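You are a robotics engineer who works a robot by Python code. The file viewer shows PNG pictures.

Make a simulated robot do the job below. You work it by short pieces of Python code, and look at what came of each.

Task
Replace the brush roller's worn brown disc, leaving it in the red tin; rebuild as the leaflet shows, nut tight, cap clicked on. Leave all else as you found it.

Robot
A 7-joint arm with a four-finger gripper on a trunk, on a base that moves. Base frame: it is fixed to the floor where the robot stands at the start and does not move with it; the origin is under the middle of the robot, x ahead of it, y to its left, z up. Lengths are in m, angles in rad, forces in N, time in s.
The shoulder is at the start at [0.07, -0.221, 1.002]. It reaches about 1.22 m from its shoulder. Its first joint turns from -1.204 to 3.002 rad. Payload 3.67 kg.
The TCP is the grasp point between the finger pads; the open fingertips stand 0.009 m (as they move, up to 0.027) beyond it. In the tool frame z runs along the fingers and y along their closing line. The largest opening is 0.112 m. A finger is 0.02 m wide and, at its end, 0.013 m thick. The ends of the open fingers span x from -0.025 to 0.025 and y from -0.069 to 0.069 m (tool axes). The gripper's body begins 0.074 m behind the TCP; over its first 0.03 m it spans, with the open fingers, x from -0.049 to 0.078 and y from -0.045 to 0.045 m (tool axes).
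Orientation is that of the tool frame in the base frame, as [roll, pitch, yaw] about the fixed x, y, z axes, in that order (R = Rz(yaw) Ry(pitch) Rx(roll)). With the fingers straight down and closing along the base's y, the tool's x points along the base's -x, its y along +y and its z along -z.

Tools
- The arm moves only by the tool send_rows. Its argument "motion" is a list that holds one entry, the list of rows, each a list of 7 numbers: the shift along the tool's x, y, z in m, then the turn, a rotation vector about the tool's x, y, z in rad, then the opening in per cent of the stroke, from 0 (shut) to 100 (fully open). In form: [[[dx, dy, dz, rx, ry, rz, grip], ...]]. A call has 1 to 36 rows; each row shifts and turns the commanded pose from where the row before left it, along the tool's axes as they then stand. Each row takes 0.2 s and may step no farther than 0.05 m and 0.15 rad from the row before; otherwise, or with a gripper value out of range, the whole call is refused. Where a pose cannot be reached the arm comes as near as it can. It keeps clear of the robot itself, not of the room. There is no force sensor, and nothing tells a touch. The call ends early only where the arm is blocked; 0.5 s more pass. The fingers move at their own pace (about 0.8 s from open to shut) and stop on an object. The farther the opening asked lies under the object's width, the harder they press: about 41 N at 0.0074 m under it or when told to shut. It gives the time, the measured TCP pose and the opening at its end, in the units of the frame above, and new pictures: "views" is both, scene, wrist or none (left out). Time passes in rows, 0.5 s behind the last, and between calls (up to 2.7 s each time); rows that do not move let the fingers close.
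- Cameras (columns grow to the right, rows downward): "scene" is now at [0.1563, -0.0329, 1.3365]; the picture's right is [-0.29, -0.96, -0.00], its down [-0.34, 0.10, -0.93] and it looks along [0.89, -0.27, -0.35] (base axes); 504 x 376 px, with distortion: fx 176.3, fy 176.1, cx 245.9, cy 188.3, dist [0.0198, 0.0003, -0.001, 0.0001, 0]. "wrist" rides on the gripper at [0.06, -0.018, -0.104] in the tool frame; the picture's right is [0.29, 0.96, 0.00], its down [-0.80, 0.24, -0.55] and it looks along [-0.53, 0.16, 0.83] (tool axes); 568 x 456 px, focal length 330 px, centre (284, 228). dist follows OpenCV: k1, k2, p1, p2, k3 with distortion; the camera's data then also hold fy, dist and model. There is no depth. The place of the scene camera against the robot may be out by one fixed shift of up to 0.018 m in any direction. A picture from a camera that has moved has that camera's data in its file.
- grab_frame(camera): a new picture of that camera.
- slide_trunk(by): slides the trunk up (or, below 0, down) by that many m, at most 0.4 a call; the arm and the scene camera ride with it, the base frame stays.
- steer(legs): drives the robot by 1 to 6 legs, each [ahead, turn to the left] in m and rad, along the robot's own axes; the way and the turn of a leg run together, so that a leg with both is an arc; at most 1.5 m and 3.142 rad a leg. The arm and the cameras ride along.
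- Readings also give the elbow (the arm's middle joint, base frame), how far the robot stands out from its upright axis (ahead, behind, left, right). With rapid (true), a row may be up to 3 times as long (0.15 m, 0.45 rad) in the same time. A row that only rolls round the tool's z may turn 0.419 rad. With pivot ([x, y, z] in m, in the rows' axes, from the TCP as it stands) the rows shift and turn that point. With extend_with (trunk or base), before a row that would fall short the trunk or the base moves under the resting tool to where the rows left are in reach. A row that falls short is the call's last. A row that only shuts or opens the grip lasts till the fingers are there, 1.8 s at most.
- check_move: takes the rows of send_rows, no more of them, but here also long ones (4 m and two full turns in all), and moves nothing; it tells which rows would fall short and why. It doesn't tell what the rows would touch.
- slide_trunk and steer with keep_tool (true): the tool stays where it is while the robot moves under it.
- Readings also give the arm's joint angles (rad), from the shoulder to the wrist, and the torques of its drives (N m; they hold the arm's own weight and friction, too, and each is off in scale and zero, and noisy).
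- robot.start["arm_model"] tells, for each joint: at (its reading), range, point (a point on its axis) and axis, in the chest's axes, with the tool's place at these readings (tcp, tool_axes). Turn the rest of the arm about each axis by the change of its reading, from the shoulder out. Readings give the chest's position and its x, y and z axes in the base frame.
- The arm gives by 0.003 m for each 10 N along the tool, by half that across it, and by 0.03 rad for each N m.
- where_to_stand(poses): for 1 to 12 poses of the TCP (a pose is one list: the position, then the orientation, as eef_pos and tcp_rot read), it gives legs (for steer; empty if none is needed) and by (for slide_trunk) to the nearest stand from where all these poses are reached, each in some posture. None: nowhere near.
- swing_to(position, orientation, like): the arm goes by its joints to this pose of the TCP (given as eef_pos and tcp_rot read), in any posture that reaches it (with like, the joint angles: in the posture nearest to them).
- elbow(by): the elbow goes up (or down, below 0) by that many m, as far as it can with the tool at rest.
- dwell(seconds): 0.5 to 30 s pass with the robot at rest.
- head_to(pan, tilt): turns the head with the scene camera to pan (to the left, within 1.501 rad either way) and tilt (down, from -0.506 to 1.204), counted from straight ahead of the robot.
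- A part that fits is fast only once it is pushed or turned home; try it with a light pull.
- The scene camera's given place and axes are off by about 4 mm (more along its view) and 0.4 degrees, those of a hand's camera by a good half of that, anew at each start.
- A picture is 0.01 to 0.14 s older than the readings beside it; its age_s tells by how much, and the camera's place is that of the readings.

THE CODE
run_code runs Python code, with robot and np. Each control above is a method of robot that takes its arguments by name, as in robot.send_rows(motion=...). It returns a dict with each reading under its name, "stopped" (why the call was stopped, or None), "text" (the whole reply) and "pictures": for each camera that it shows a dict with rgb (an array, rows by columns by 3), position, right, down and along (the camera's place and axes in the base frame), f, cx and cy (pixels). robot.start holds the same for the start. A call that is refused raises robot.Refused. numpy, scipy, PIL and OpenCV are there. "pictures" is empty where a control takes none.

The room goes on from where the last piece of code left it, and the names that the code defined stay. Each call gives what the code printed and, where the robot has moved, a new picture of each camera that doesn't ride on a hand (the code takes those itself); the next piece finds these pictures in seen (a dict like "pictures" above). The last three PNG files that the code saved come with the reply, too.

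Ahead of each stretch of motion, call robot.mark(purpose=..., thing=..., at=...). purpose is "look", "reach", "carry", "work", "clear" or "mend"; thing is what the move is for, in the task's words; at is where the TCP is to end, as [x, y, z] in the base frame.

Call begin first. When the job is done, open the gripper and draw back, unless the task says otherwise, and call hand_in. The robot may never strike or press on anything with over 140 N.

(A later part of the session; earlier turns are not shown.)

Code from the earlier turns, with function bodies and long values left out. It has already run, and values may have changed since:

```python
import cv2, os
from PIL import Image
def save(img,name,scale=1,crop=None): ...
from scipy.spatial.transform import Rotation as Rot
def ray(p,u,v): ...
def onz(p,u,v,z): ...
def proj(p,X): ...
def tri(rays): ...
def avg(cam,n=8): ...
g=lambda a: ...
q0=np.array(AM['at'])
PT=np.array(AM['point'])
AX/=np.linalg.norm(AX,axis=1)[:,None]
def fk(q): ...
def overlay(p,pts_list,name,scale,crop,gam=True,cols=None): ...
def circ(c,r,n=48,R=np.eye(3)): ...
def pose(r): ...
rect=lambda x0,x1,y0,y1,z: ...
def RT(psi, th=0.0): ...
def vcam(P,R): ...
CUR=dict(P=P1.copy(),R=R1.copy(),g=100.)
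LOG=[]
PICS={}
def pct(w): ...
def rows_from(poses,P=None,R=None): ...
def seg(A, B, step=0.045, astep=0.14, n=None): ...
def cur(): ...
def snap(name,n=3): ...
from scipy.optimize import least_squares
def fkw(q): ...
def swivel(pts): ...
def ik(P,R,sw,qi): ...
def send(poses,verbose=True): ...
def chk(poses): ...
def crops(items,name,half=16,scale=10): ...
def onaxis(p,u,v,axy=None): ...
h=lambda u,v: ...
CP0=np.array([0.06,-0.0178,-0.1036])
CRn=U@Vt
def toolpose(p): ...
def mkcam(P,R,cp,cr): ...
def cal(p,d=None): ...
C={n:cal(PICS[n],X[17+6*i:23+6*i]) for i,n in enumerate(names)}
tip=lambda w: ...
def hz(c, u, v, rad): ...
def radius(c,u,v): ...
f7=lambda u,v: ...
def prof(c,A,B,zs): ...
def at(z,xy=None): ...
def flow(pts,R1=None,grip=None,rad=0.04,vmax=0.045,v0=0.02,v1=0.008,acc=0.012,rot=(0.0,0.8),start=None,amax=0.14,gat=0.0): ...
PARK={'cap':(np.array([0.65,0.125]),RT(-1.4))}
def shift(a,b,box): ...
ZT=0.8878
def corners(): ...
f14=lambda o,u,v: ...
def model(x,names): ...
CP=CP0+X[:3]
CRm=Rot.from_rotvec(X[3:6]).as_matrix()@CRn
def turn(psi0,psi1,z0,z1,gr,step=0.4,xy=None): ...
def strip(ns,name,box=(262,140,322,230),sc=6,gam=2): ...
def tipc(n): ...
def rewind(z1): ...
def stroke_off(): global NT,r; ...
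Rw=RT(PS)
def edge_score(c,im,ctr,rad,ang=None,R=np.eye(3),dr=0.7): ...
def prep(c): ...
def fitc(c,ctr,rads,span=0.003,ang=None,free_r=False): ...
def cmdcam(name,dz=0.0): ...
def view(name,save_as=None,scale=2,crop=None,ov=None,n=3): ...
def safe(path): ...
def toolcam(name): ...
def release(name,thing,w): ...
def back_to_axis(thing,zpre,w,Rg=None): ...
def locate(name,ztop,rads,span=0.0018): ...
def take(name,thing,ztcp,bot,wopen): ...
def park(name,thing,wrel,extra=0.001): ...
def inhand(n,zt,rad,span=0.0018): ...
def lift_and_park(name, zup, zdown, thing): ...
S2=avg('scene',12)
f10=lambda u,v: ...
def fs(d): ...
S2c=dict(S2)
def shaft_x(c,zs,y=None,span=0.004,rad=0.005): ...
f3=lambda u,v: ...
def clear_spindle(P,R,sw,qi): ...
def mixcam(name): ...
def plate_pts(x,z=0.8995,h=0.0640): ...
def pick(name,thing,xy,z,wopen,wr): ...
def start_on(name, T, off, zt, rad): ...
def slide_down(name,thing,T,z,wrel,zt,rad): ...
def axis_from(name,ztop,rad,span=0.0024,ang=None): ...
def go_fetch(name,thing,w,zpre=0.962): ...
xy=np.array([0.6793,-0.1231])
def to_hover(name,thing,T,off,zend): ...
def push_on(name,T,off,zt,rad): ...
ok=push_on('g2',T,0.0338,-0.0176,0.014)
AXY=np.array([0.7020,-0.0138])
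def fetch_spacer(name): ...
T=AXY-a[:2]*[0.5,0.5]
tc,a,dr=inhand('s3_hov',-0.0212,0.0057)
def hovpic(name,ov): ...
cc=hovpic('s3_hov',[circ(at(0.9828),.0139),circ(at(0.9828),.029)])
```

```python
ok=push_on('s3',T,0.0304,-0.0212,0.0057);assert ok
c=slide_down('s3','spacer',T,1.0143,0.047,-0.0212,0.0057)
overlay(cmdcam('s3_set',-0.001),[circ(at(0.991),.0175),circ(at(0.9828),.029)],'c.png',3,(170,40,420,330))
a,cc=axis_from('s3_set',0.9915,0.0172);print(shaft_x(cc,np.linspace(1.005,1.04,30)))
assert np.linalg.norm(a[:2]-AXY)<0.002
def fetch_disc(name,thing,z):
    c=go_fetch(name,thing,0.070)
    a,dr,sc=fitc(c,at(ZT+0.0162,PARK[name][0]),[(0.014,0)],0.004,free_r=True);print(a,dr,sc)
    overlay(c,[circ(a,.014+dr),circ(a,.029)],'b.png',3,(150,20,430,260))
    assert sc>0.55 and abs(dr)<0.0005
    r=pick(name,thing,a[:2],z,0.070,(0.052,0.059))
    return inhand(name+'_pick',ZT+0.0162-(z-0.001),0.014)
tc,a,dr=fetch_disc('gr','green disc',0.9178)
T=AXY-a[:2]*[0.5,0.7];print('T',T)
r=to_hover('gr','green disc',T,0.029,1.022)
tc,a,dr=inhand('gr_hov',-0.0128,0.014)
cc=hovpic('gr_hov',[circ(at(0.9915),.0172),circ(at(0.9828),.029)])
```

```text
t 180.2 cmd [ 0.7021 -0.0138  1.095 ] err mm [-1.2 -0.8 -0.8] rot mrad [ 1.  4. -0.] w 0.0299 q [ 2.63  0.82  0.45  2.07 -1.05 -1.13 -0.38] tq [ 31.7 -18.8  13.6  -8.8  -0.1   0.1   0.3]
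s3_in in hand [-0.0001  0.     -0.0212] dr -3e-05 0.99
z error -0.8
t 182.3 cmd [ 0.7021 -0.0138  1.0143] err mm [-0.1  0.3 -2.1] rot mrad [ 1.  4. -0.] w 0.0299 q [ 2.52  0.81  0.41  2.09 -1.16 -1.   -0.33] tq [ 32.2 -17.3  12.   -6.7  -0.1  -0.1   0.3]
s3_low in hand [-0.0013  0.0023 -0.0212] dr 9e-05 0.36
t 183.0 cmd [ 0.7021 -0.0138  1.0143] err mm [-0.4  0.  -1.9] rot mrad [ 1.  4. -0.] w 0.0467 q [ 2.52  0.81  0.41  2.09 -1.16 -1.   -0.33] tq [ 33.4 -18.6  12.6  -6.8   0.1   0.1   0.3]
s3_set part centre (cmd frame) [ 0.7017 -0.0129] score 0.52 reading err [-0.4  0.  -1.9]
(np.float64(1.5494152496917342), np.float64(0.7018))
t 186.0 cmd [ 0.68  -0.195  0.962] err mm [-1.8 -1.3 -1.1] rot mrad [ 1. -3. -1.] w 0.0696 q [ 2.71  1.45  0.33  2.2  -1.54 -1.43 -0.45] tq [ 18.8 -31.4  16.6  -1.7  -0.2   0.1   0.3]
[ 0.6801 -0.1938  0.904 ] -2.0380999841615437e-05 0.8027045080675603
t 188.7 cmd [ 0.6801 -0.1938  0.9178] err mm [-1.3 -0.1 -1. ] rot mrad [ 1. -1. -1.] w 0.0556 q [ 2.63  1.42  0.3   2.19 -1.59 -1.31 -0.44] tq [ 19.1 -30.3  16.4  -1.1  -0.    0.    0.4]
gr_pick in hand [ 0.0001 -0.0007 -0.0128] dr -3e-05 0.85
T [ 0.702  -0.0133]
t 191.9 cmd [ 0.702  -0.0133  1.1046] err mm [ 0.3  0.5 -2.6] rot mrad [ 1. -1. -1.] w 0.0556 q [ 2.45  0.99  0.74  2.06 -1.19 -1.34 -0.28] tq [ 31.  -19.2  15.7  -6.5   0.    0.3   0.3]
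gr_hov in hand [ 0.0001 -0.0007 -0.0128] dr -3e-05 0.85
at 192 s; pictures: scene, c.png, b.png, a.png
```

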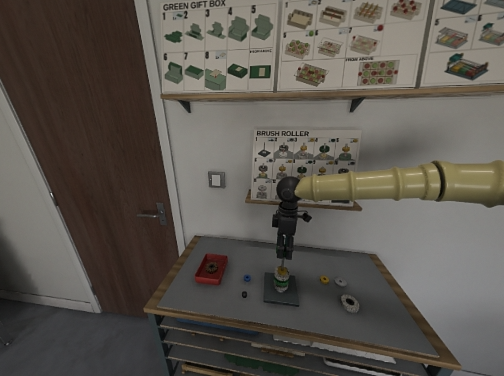

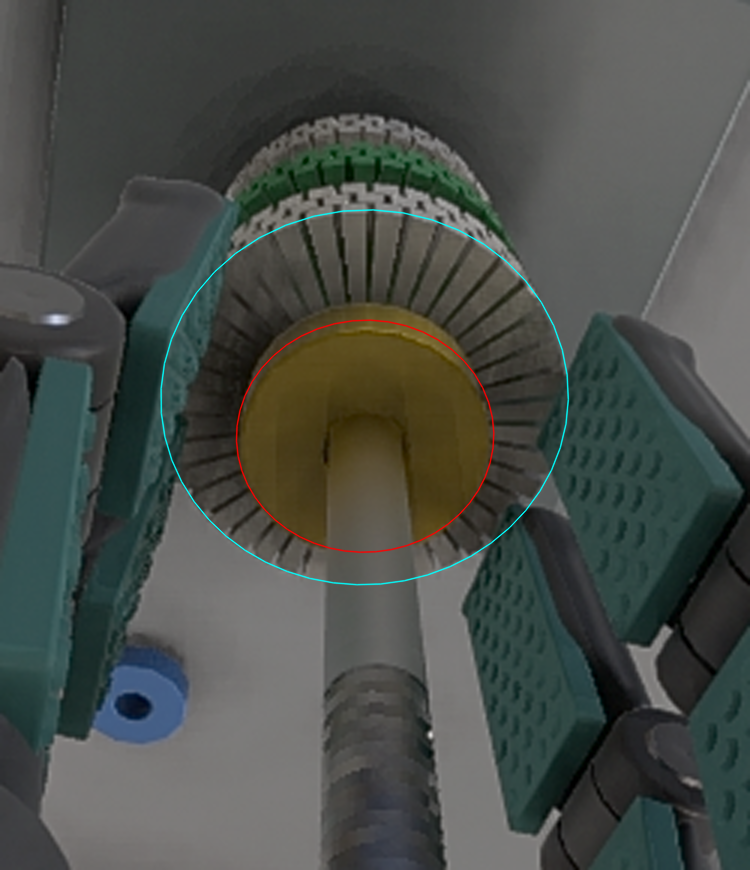

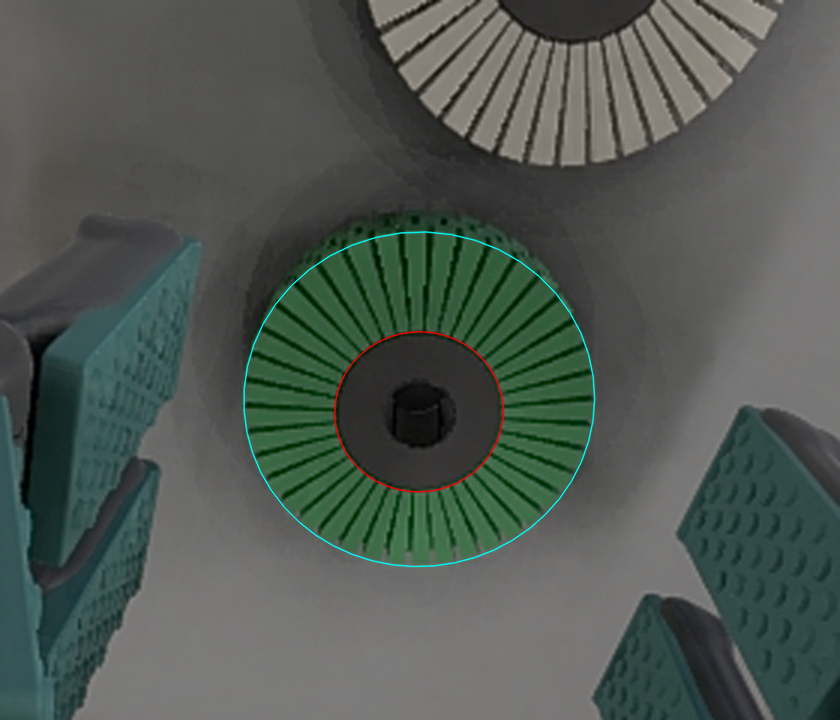

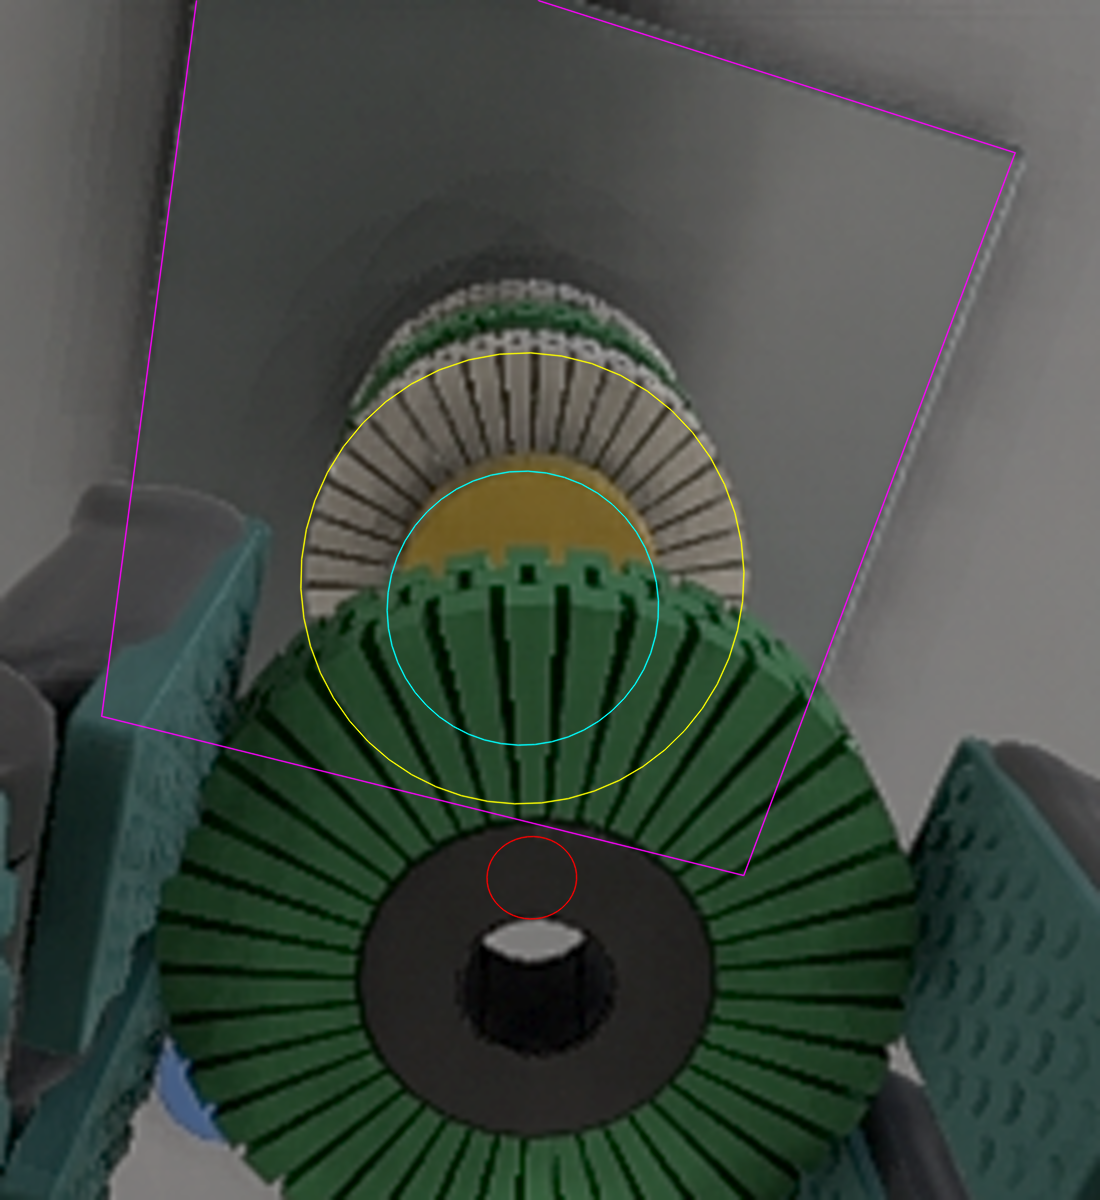

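```python
T=T+[-0.0004,0]
ok=push_on('gr',T,0.029,-0.0128,0.014);assert ok
c=slide_down('gr','green disc',T,1.0222,0.068,-0.0128,0.014)
overlay(cmdcam('gr_set',-0.001),[circ(at(1.0078),.014),circ(at(1.0078),.029)],'c.png',3,(170,40,420,330))
a,cc=axis_from('gr_set',1.0078,0.0139);print(shaft_x(cc,np.linspace(1.02,1.04,30)))
assert np.linalg.norm(a[:2]-AXY)<0.002
tc,a,dr=fetch_spacer('s4')
T=AXY-a[:2]*[0.5,0.5];print('T',T)
r=to_hover('s4','spacer',T,0.0304,1.0394)
tc,a,dr=inhand('s4_hov',-0.0212,0.0057)
cc=hovpic('s4_hov',[circ(at(1.0078),.0139),circ(at(1.0078),.029)])
```

```text
t 193.2 cmd [ 0.7016 -0.0133  1.0936] err mm [-0.4  0.2 -2.8] rot mrad [ 1. -1. -1.] w 0.0556 q [ 2.44  0.99  0.74  2.07 -1.21 -1.32 -0.28] tq [ 30.3 -19.4  15.4  -7.    0.1   0.2   0.2]
gr_in in hand [ 0.0001 -0.0007 -0.0128] dr -3e-05 0.85
z error -2.8
t 195.3 cmd [ 0.7016 -0.0133  1.0222] err mm [-1.4 -0.4 -2. ] rot mrad [ 1. -1. -1.] w 0.0556 q [ 2.36  0.98  0.68  2.09 -1.29 -1.21 -0.25] tq [ 32.4 -17.   15.8  -5.8   0.    0.1   0.2]
gr_low in hand [ 0.0001 -0.0007 -0.0128] dr -2e-05 0.77
t 195.8 cmd [ 0.7016 -0.0133  1.0222] err mm [-1.6 -0.3 -1.9] rot mrad [ 1. -1. -1.] w 0.068 q [ 2.36  0.98  0.68  2.09 -1.29 -1.21 -0.25] tq [ 32.7 -17.   15.8  -5.7   0.2   0.2   0.3]
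gr_set part centre (cmd frame) [ 0.7024 -0.0142] score 0.75 reading err [-1.6 -0.3 -1.9]
(np.float64(1.7724753944402165), np.float64(0.7023999999999999))
t 198.5 cmd [ 0.775 -0.2    0.962] err mm [ 1.5 -7.3  0.3] rot mrad [ 2.  2. 10.] w 0.0555 q [ 2.44  1.31  0.55  1.98 -1.47 -1.34 -0.58] tq [ 24.  -28.1  16.    3.    2.1   1.9   0.8]
[ 0.7778 -0.2001  0.897 ] 0.7980114934834905
Traceback (most recent call last):
  File "code77", line 8, in <module>
    tc,a,dr=fetch_spacer('s4')
            ~~~~~~~~~~~~^^^^^^
  File "code75", line 7, in fetch_spacer
    assert sc>1.2
           ^^^^^^
AssertionError
at 198 s; pictures: scene, c.png, b.png
```

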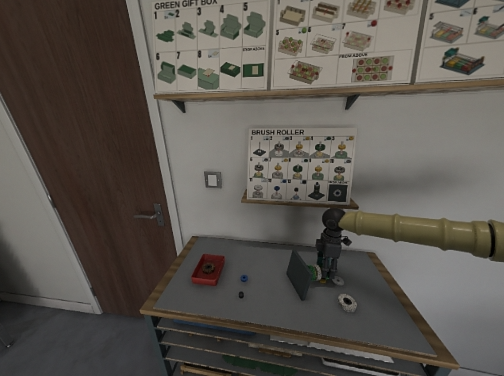

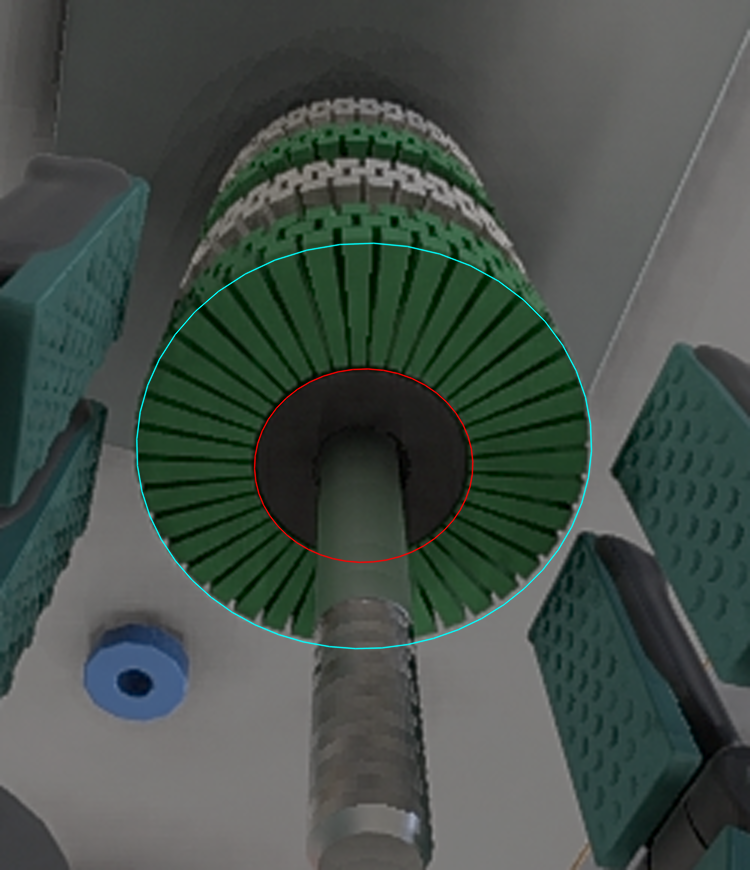

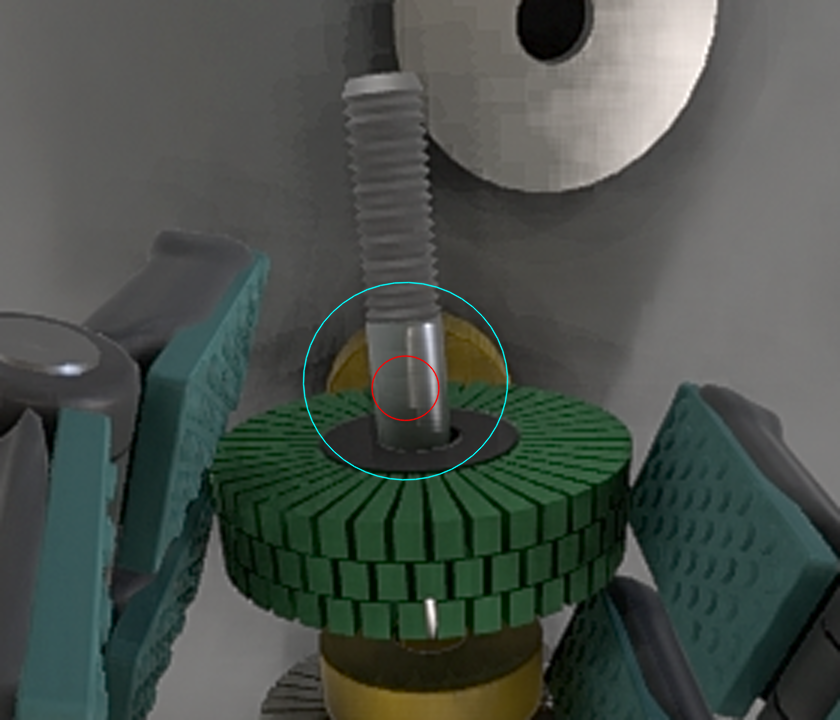

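```python
print(LOG[-1][1]['text'])
S3=avg('scene',16);print({k:v for k,v in S3.items() if k!='rgb'});print(S2['position'],S2['right'],S2['along'])
save(g(S3['rgb']),'a.png',10,(270,225,375,320))
w=snap('mis0',4);save(g(w['rgb']),'b.png',2)
save(g(S3['rgb']),'c.png',4,(130,190,470,376))
```

```text
time: 198.5
eef_pos: [0.7765, -0.2073, 0.9623]
tcp_rot: [3.14, 0.002, -1.561]
grip_width: 0.0555
joint angles: [2.436, 1.307, 0.546, 1.984, -1.466, -1.34, -0.576]
joint torques: [23.98, -28.12, 16.01, 2.97, 2.11, 1.88, 0.77]
elbow: [0.4872, -0.563, 1.2976]
joints allow a turn about the tool's z of: [5.585, -2.269]
trunk travel left (down, up): [-0.65, 0.19]
robot x, y, heading: [-0.0003, -0.0011, 0.448]
stands out: [0.669, 0.28, 0.3, 0.831]
chest position: [0.0087, -0.0195, 1.2051]
chest axes: [[0.9013, 0.4333, 0.0003], [-0.4332, 0.9011, 0.017], [0.0071, -0.0155, 0.9999]]
head pan, tilt: [-0.297, 0.363]
{'position': array([0.1658, 0.0146, 1.5385]), 'right': array([ 0.1516, -0.9883, -0.0164]), 'down': array([-0.3573, -0.0393, -0.9332]), 'along': array([ 0.9216,  0.1473, -0.3591]), 'f': 176.3, 'cx': 245.9, 'cy': 188.3, 'fy': 176.1, 'dist': array([ 0.0198,  0.0003, -0.001 ,  0.0001,  0.    ]), 'model': 'radial', 'age_s': 0.122}
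[0.1556 0.0375 1.5373] [ 0.1517 -0.9884 -0.0007] [ 0.9239  0.1421 -0.3552]
at 198 s; pictures: a.png, b.png, c.png
```

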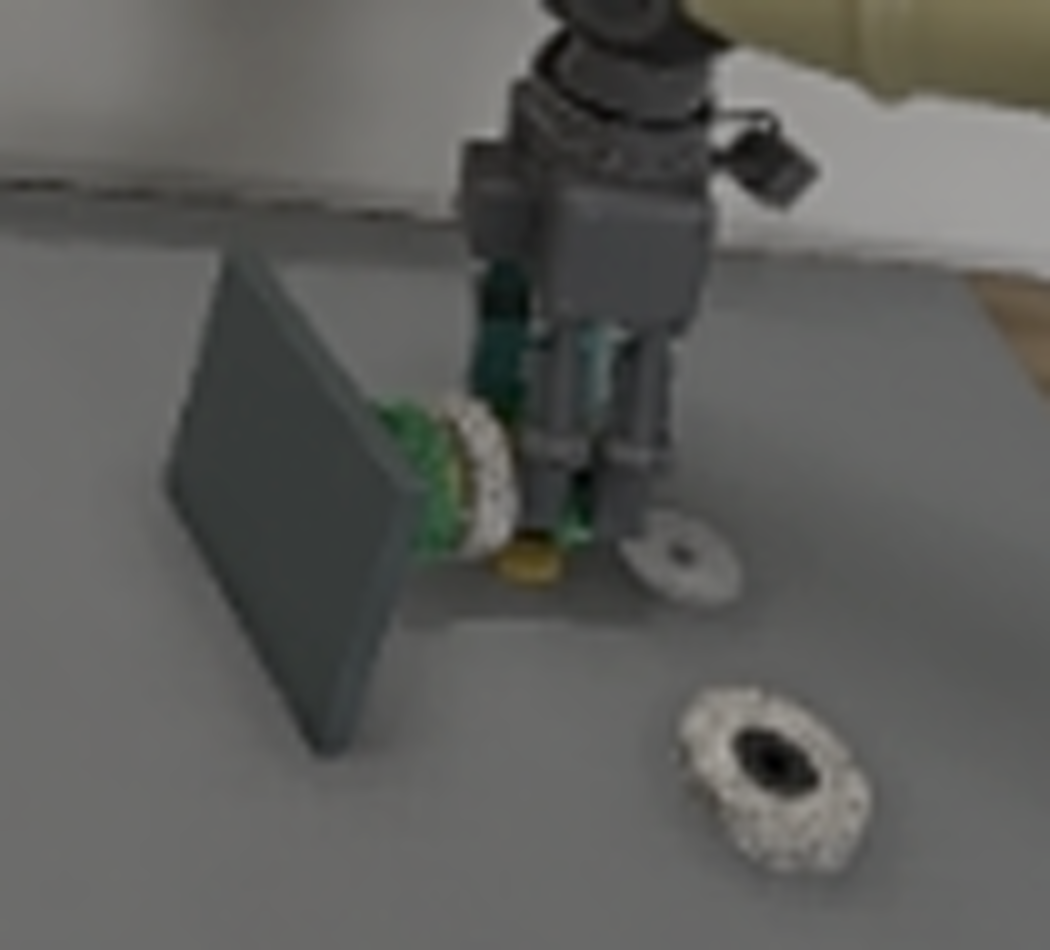

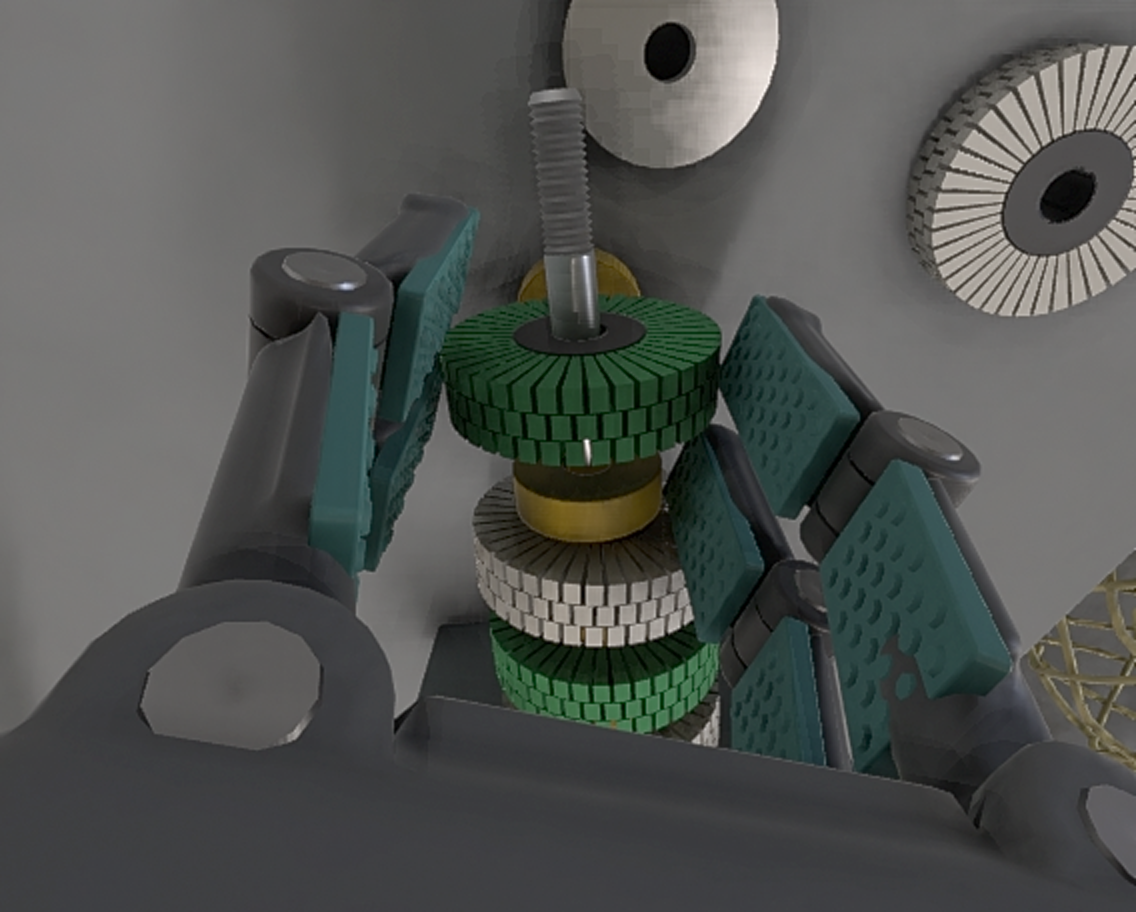

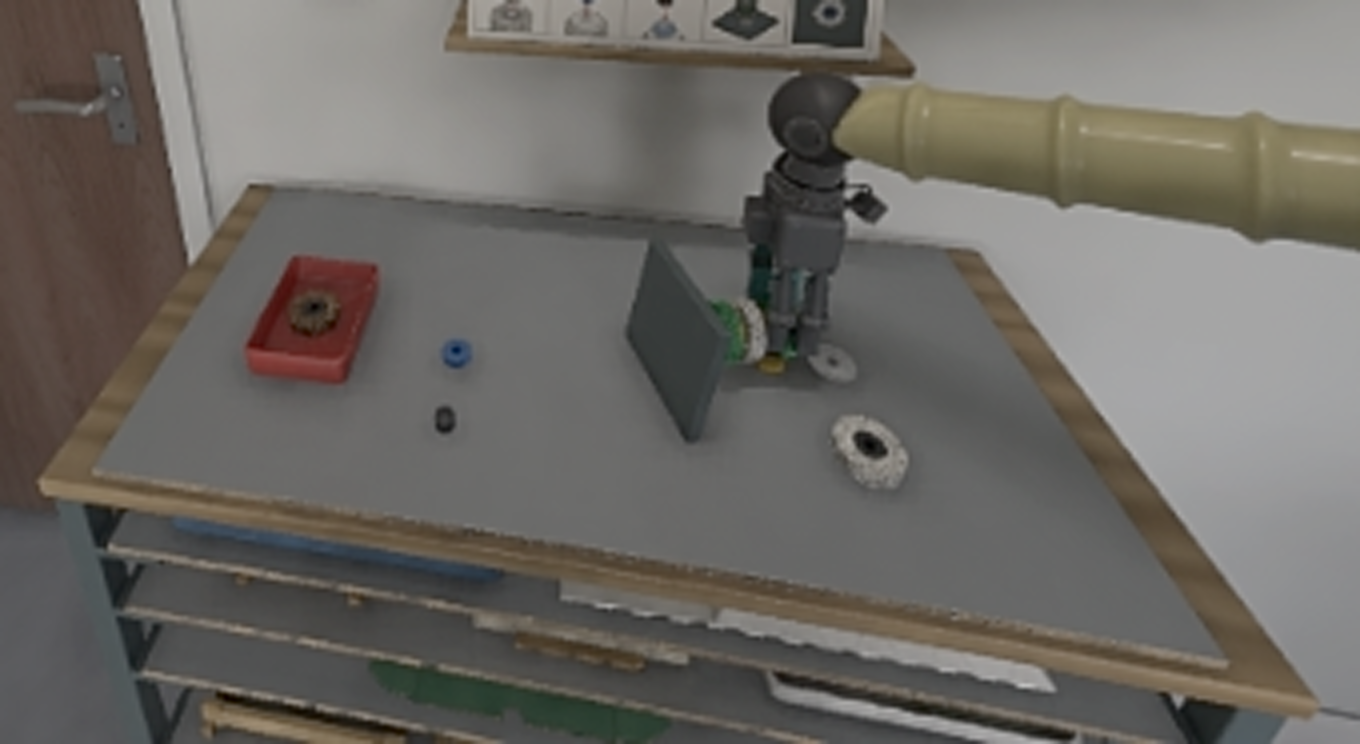

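```python
def meascam(name):
    p=PICS[name];A=np.stack([p['right'],p['down'],p['along']],1);Rc=A@CRn.T;Pc=p['position']-Rc@CP0
    P=np.mean([Pc,p['meas'][0]],0);R=Rot.from_matrix([Rc,p['meas'][1]]).mean().as_matrix()
    c=mkcam(P,R,CP,CRm);c['cx']-=.5;c['cy']-=.5;c['rgb']=p['rgb'];c['P']=P;c['R']=R;return c
cm=meascam('mis0');print(cm['P'],PICS['mis0']['position'])
print('washer',fitc(cm,[0.775,-0.265,ZT+0.009],[(0.0057,0)],0.006),'g3',fitc(cm,[0.68,-0.264,ZT+0.016],[(0.014,0)],0.006))
SOFF=S2c['position']-S2['position'];S3c=dict(S3);S3c['position']=S3['position']+SOFF
fa=lambda u,v:(270+u/10-.5,225+v/10-.5)
print('scene check',proj(S3c,[[0.7745,-0.265,0.897],[0.679,-0.264,0.904]]),fa(683,553),fa(774,762))
# roller frame: origin at the middle of the plate's underside, z along the spindle
H=0.0642
def rpose(x): return x[:3],Rot.from_euler('z',x[3]).as_matrix()@Rot.from_euler('x',x[4]).as_matrix()@Rot.from_euler('z',x[5]).as_matrix()
def W(x,p): o,R=rpose(x);return o+np.atleast_2d(p)@R.T
so=[((165,487),[H,-H,0]),((322,758),[-H,-H,0]),((230,250),[H,H,0]),((412,492),[-H,H,0])]
wo=[((555/2,93/2),[0,0,0.1827]),((440/2,626/2),[H,-H,0.012])]
def fr(x):
    res=[(proj(S3c,W(x,p))[0]-fa(*uv))/0.7 for uv,p in so]+[(proj(cm,W(x,p))[0]-np.array(uv)+.25)/1.0 for uv,p in wo]
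    res.append((proj(cm,W(x,[0,0,x[6]]))[0]-[580/2-.25,334/2-.25]))
    tw=cm['R'].T@(W(x,[0,0,x[6]-0.008])[0]-cm['P']);res.append([tw[1]/0.001])
    res.append([(W(x,[[H,-H,0.012],[-H,-H,0.012]])[:,2].min()-ZT)/0.001])
    return np.concatenate(res)
s=least_squares(fr,[0.73,-0.08,0.95,0.35,1.7,0,0.128],x_scale=0.01);xr=s.x;print(xr,s.fun.round(1))
def roller_ov(x,sg):
    o,R=rpose(x);L=[W(x,rect(-H,H,-H,H,0)),W(x,rect(-H,H,-H,H,0.012))]
    for z,rr in [(0.1827,.0039),(sg,.029),(sg,.014),(sg-.016,.029),(0.104,.0175),(0.095,.029),(0.079,.029),(0.070,.029),(0.054,.029)]: L.append(circ(W(x,[0,0,z])[0],rr,R=R))
    return L
overlay(cm,roller_ov(xr,xr[6]),'a.png',3,(170,20,420,400))
overlay(S3c,roller_ov(xr,xr[6]),'b.png',10,(270,225,375,320))
print('disc centre in tool',cm['R'].T@(W(xr,[0,0,xr[6]-.008])[0]-cm['P']),'axis in tool',cm['R'].T@rpose(xr)[1][:,2])
print(W(xr,[[H,-H,0],[-H,-H,0],[H,-H,.012],[-H,-H,.012]]))
```

```text
[ 0.7765 -0.2071  0.962 ] [ 0.7952 -0.2671  1.065 ]
washer (array([ 0.7748, -0.2646,  0.8968]), 0, np.float64(1.1953644299589878)) g3 (array([ 0.6799, -0.2655,  0.9038]), 0, np.float64(1.0313671012715462))
scene check [[336.9765 279.9621]
 [345.5961 300.3269]] (337.8, 279.8) (346.9, 300.7)
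[ 0.7256 -0.087   0.9537  0.4014  1.7152  0.0056  0.1384] [-1.1  1.  -1.6  0.8 -1.9  0.9 -3.   0.9  0.3 -1.4  0.5  1.4 -0.7  0.
  0.4  0.3]
disc centre in tool [-0.0013  0.0004  0.027 ] axis in tool [ 0.9155 -0.3768  0.1409]
[[ 0.7815 -0.0533  0.8905]
 [ 0.6632 -0.1034  0.8898]
 [ 0.7861 -0.0642  0.8888]
 [ 0.6679 -0.1143  0.8881]]
at 198 s; pictures: a.png, b.png
```

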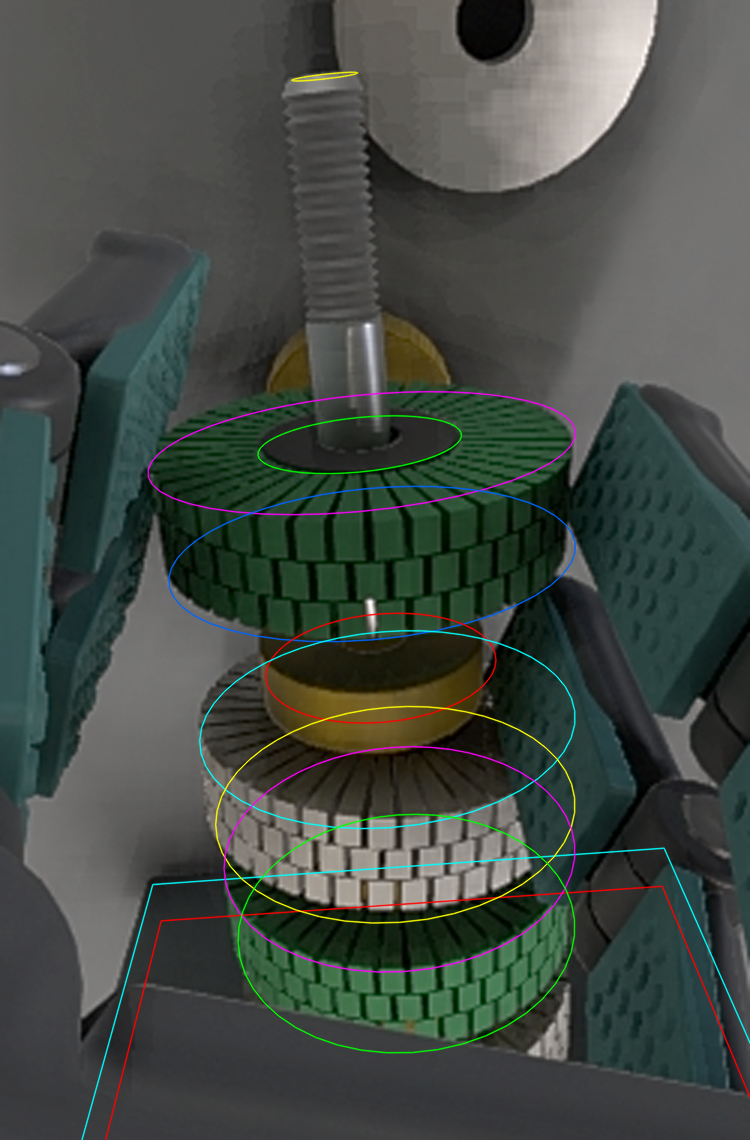

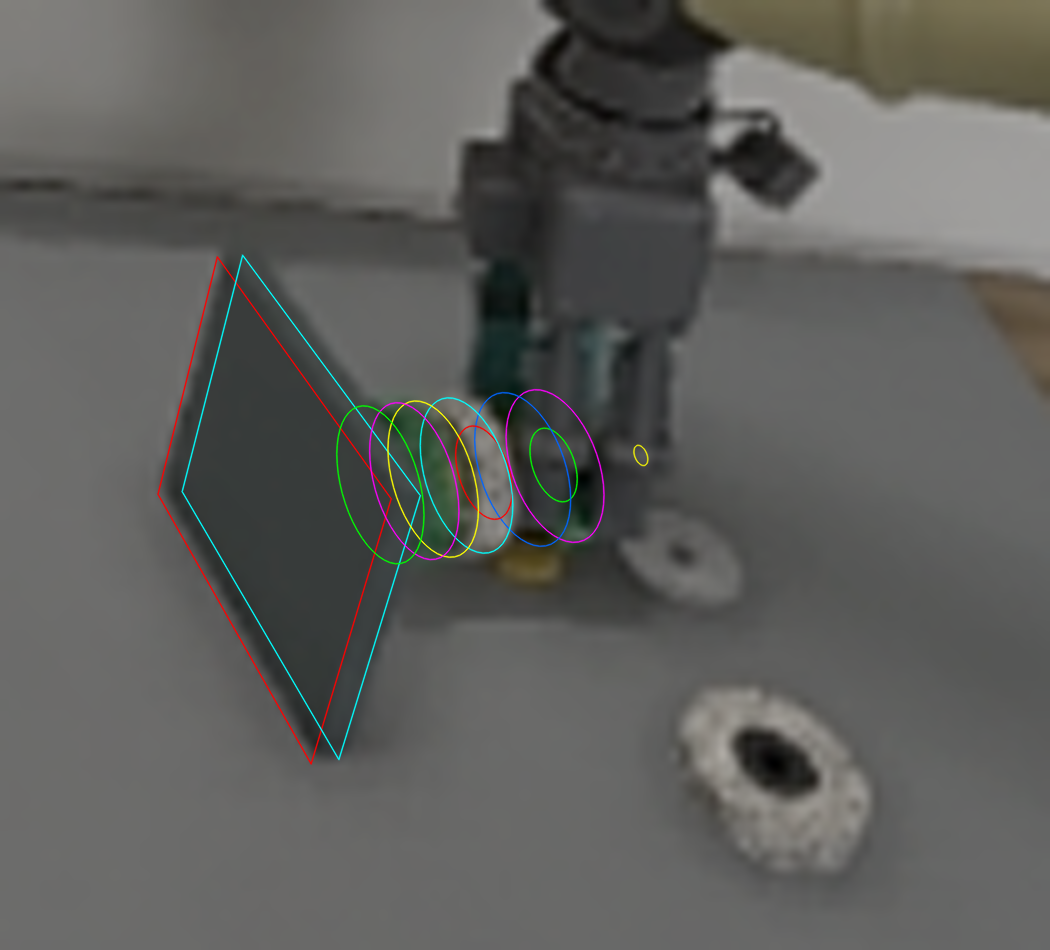

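```python
robot.mark(purpose='mend',thing='brush roller',at=[0.776,-0.2065,0.962])
G48=CUR['g']
P=CUR['P'].copy()
r=send([(P+np.array([0.0008,-0.004,0.0003])*k/4,Rw,G48) for k in range(1,5)])
print(r['chest position'],r['chest axes'][2])
w=snap('mis1',3);strip_=lambda ns,name,box,sc:Image.fromarray(np.hstack([cv2.resize(g(PICS[n]['rgb'])[box[1]:box[3],box[0]:box[2]],None,fx=sc,fy=sc,interpolation=cv2.INTER_CUBIC) for n in ns])).save(name)
strip_(['mis0','mis1'],'a.png',(190,20,410,400),3)
```

```text
t 199.7 cmd [ 0.7758 -0.204   0.9623] err mm [ 0.  -1.1  2.3] rot mrad [-7. -4. 11.] w 0.0555 q [ 2.44  1.3   0.55  1.99 -1.47 -1.35 -0.57] tq [ 22.4 -27.4  17.2   1.7   2.2   1.5   0.7]
[0.0077, -0.0195, 1.2039] [0.0071, -0.015, 0.9999]
at 200 s; pictures: scene, a.png
```

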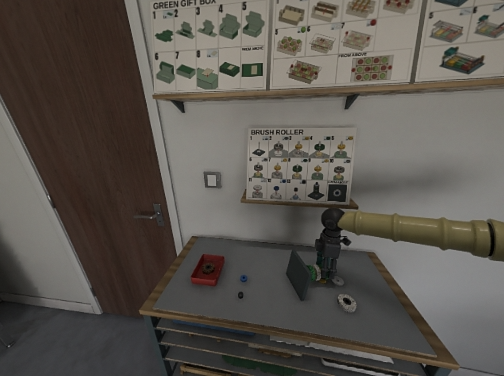

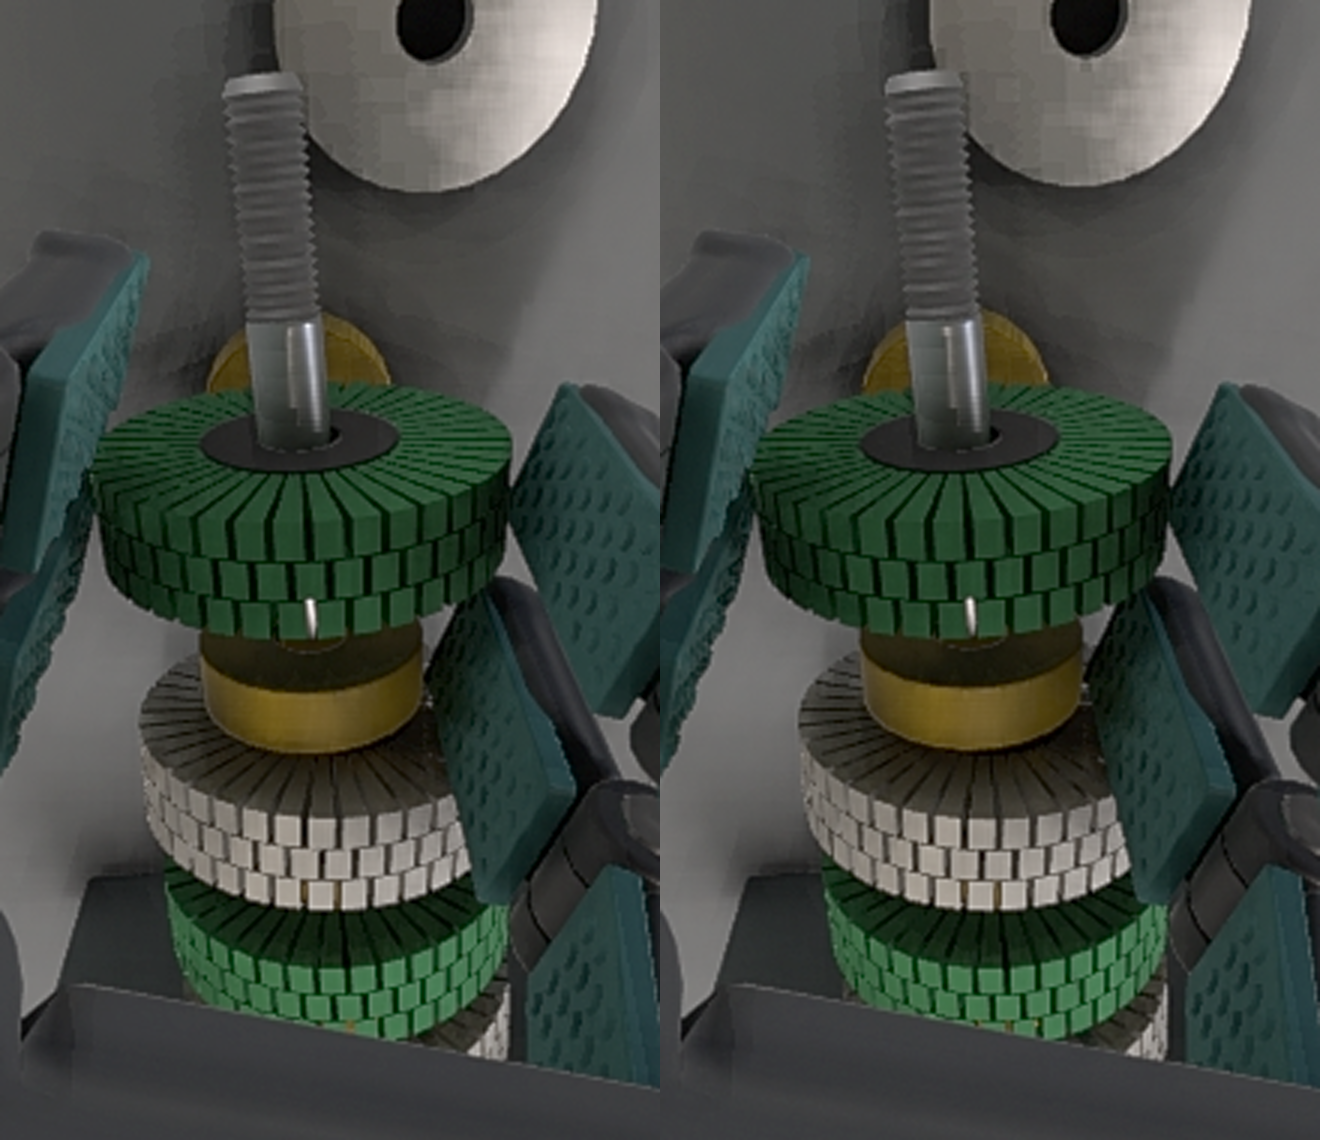

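```python
def Ymat(q):
    # gravity regressor: for each link a first moment (3) about its joint's point, plus a mass
    R=np.eye(3);t=np.zeros(3);pts=[];axs=[];Rs=[]
    for i in range(7):
        pts.append(R@PT[i]+t);axs.append(R@AX[i]);Ri=Rot.from_rotvec(AX[i]*(q[i]-q0[i])).as_matrix();t=t+R@(PT[i]-Ri@PT[i]);R=R@Ri;Rs.append(R)
    Y=np.zeros((7,28));up=np.array([0,0,9.81])
    for l in range(7):
        for j in range(l+1):
            Y[j,4*l]=axs[j]@np.cross(pts[l]-pts[j],up)
            for k in range(3): Y[j,4*l+1+k]=axs[j]@np.cross(Rs[l][:,k],up)
    return Y
data=[(np.array(r_['joint angles']),np.array(r_['joint torques'])) for c_,r_ in LOG[:-2] if not(24<r_['time']<57) and abs(r_['time']-133.5)>.2]
Ys=np.array([Ymat(q) for q,_ in data]);Ts=np.array([t for _,t in data])
models=[]
for j in range(7):
    A=np.c_[Ys[:,j,:],np.ones(len(Ys))];lam=0.3
    th=np.linalg.solve(A.T@A+lam*np.eye(29),A.T@Ts[:,j]);models.append(th);print(j,'rms',np.std(A@th-Ts[:,j]).round(2))
SIG=np.array([1.2,1.2,0.8,0.8,0.15,0.15,0.08])
def wrench(r_):
    q=np.array(r_['joint angles']);Y=Ymat(q);d=np.array(r_['joint torques'])-np.array([np.r_[Y[j],1]@models[j] for j in range(7)])
    p,R,pts,ax=fkw(q);J=np.array([np.r_[np.cross(ax[j],p-pts[j]),ax[j]] for j in range(7)])
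    w_=np.linalg.lstsq(J/SIG[:,None],-d/SIG,rcond=None)[0];return d.round(1),w_.round(1)   # on the hand, at the TCP
for c_,r_ in LOG[-2:]+[l for l in LOG if abs(l[1]['time']-133.5)<.2 or abs(l[1]['time']-46.3)<.2 or abs(l[1]['time']-30.3)<.2]: print(r_['time'],*wrench(r_))
for c_,r_ in LOG:
    if r_['eef_pos'][1]<-0.12: print(r_['time'],r_['eef_pos'],r_['chest position'],r_['stands out'],r_['joint torques'][:2])
```

```text
0 rms 0.71
1 rms 0.57
2 rms 0.54
3 rms 0.48
4 rms 0.14
5 rms 0.13
6 rms 0.06
198.5 [-1.6 -1.5 -1.4  5.8  2.1  1.8  0.5] [  5.8 -12.2   6.1   0.1   0.5   0.5]
199.7 [-3.2 -0.7 -0.2  4.6  2.2  1.4  0.4] [  3.4 -11.3   5.    0.2  -0.3   0.4]
30.3 [ 3.1  1.5  1.1 -2.7 -0.6 -0.5  0. ] [-3.   4.8 -5.4 -0.4 -0.2  0. ]
46.3 [ 5.1  0.1  4.1 -3.7 -0.4  1.  -0. ] [-3.1 -1.1 -8.3 -0.6  0.1 -0. ]
133.5 [-5.3  0.7 -5.7 -0.  -0.3 -1.   0.2] [0.2 1.7 8.  0.1 0.6 0.9]
3.0 [0.6648, -0.179, 1.161] [0.0001, 0.0009, 1.0014] [0.586, 0.28, 0.3, 0.528] [22.68, -2.51]
72.3 [0.7747, -0.2662, 0.9182] [0.0004, -0.0016, 1.2022] [0.641, 0.28, 0.3, 0.821] [21.69, -31.9]
73.2 [0.775, -0.2648, 0.9175] [0.0006, -0.0011, 1.2037] [0.641, 0.28, 0.3, 0.819] [22.34, -32.79]
82.7 [0.6786, -0.2655, 0.916] [0.0, -0.0017, 1.2016] [0.55, 0.28, 0.3, 0.826] [13.42, -27.57]
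83.4 [0.6792, -0.2649, 0.9159] [0.0002, -0.0013, 1.2016] [0.558, 0.28, 0.3, 0.826] [15.05, -30.91]
92.1 [0.7751, -0.2018, 0.9184] [-0.0001, -0.0004, 1.1991] [0.672, 0.28, 0.3, 0.811] [24.95, -24.75]
92.7 [0.7735, -0.2004, 0.9183] [0.0002, -0.0003, 1.199] [0.672, 0.28, 0.3, 0.812] [25.87, -24.35]
101.5 [0.6788, -0.1963, 0.9184] [0.0017, -0.0011, 1.2025] [0.587, 0.28, 0.3, 0.824] [17.02, -25.15]
102.0 [0.6796, -0.1967, 0.9154] [0.0005, -0.0009, 1.2025] [0.587, 0.28, 0.3, 0.825] [20.0, -26.21]
110.8 [0.7738, -0.1359, 0.9174] [0.0011, -0.0003, 1.2008] [0.703, 0.28, 0.3, 0.792] [29.73, -19.12]
111.3 [0.7744, -0.1357, 0.9185] [0.0011, -0.0004, 1.2008] [0.703, 0.28, 0.3, 0.792] [30.93, -20.01]
120.8 [0.6782, -0.1246, 0.9226] [0.0012, 0.0002, 1.2017] [0.622, 0.28, 0.3, 0.807] [25.57, -20.37]
121.3 [0.6788, -0.1258, 0.9214] [0.0012, 0.0001, 1.2017] [0.622, 0.28, 0.3, 0.807] [25.2, -20.43]
163.1 [0.6789, -0.1262, 0.9611] [0.0013, -0.0015, 1.2014] [0.625, 0.28, 0.3, 0.772] [25.67, -25.13]
165.4 [0.6782, -0.1231, 0.9218] [0.0014, -0.0014, 1.2015] [0.627, 0.28, 0.3, 0.768] [25.81, -24.19]
174.4 [0.7744, -0.136, 0.9598] [0.0008, -0.001, 1.2032] [0.706, 0.28, 0.3, 0.754] [30.7, -24.71]
176.4 [0.7737, -0.1338, 0.9185] [0.0007, -0.0007, 1.2032] [0.708, 0.28, 0.3, 0.751] [31.25, -22.44]
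186.0 [0.6782, -0.1963, 0.9609] [0.001, -0.0006, 1.1986] [0.587, 0.28, 0.3, 0.825] [18.8, -31.41]
188.7 [0.6788, -0.1939, 0.9168] [0.0011, -0.0006, 1.1986] [0.589, 0.28, 0.3, 0.824] [19.13, -30.26]
198.5 [0.7765, -0.2073, 0.9623] [0.0087, -0.0195, 1.2051] [0.669, 0.28, 0.3, 0.831] [23.98, -28.12]
199.7 [0.7758, -0.2051, 0.9646] [0.0077, -0.0195, 1.2039] [0.669, 0.28, 0.3, 0.83] [22.4, -27.38]
at 200 s; pictures: none, as the robot has not moved
```

```python
P=CUR['P'].copy();Pn=np.array([0.7765,-0.2078,0.9628])
r=send([(P+(Pn-P)*k/3,Rw,G48) for k in range(1,4)]+[(Pn,Rw,G48)]*7)
print(r['chest position'],r['chest axes'][2],wrench(r))
w=snap('mis2',3);strip_(['mis0','mis2'],'a.png',(190,20,410,400),3)
```

```text
t 201.8 cmd [ 0.7765 -0.2078  0.9628] err mm [ 0.  -2.1 -1. ] rot mrad [-1. -2.  6.] w 0.0555 q [ 2.44  1.34  0.54  1.96 -1.47 -1.34 -0.61] tq [ 24.5 -27.2  17.2  -1.2   0.5  -0.3   0.5]
[0.001, 0.0001, 1.2027] [0.0007, -0.0007, 1.0] (array([-0.5,  0.2, -0.4,  1.4,  0.5, -0.4,  0.2]), array([ 3.7, -0.3, -0.5,  0.1,  0.2,  0.2]))
at 202 s; pictures: scene, a.png
```

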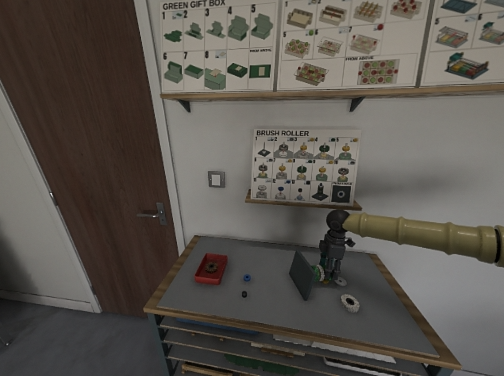

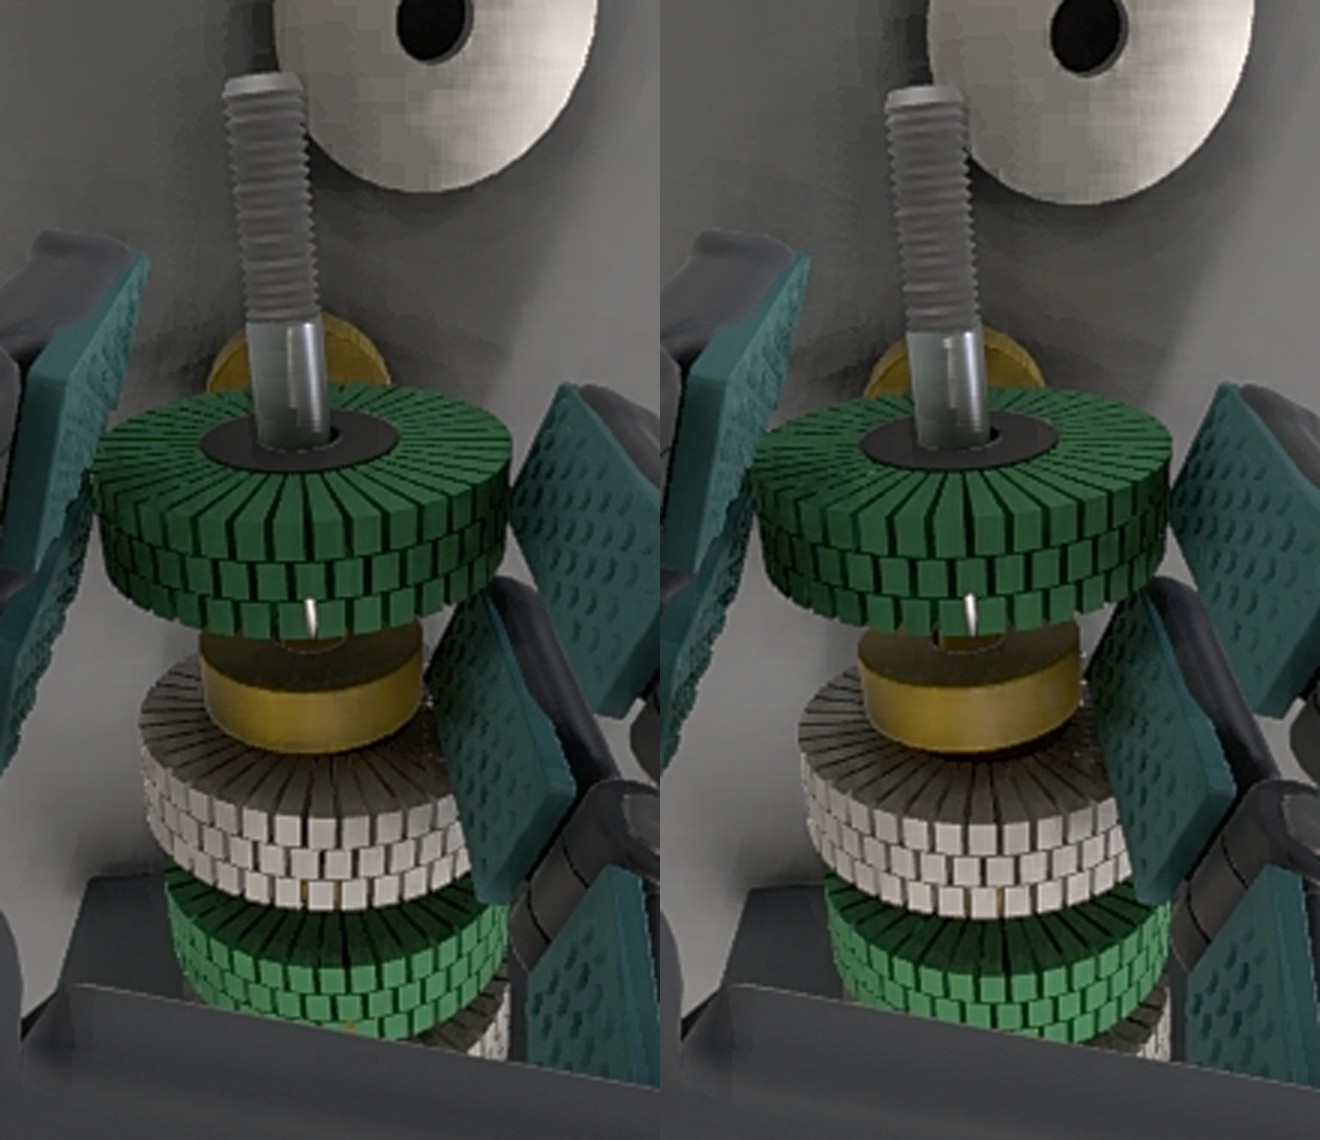

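```python
S4=avg('scene',16);S4c=dict(S4);S4c['position']=S4['position']+SOFF
cm=meascam('mis2');print(cm['P'])
print('scene check',(proj(S4c,[[0.7745,-0.265,0.897],[0.679,-0.264,0.904],[0.7245,0.1255,0.9015]])+.5-[275,230])*12)
save(g(g(S4['rgb'])),'a.png',12,(275,230,365,315))
save(g(g(cm['rgb'])),'b.png',6,(195,270,385,385))
save(g(cm['rgb']),'c.png',6,(210,30,375,240))
```

```text
[ 0.7763 -0.2088  0.9619]
scene check [[ 781.0884  610.8122]
 [ 888.8065  852.3689]
 [-332.702   573.3415]]
at 202 s; pictures: a.png, b.png, c.png
```

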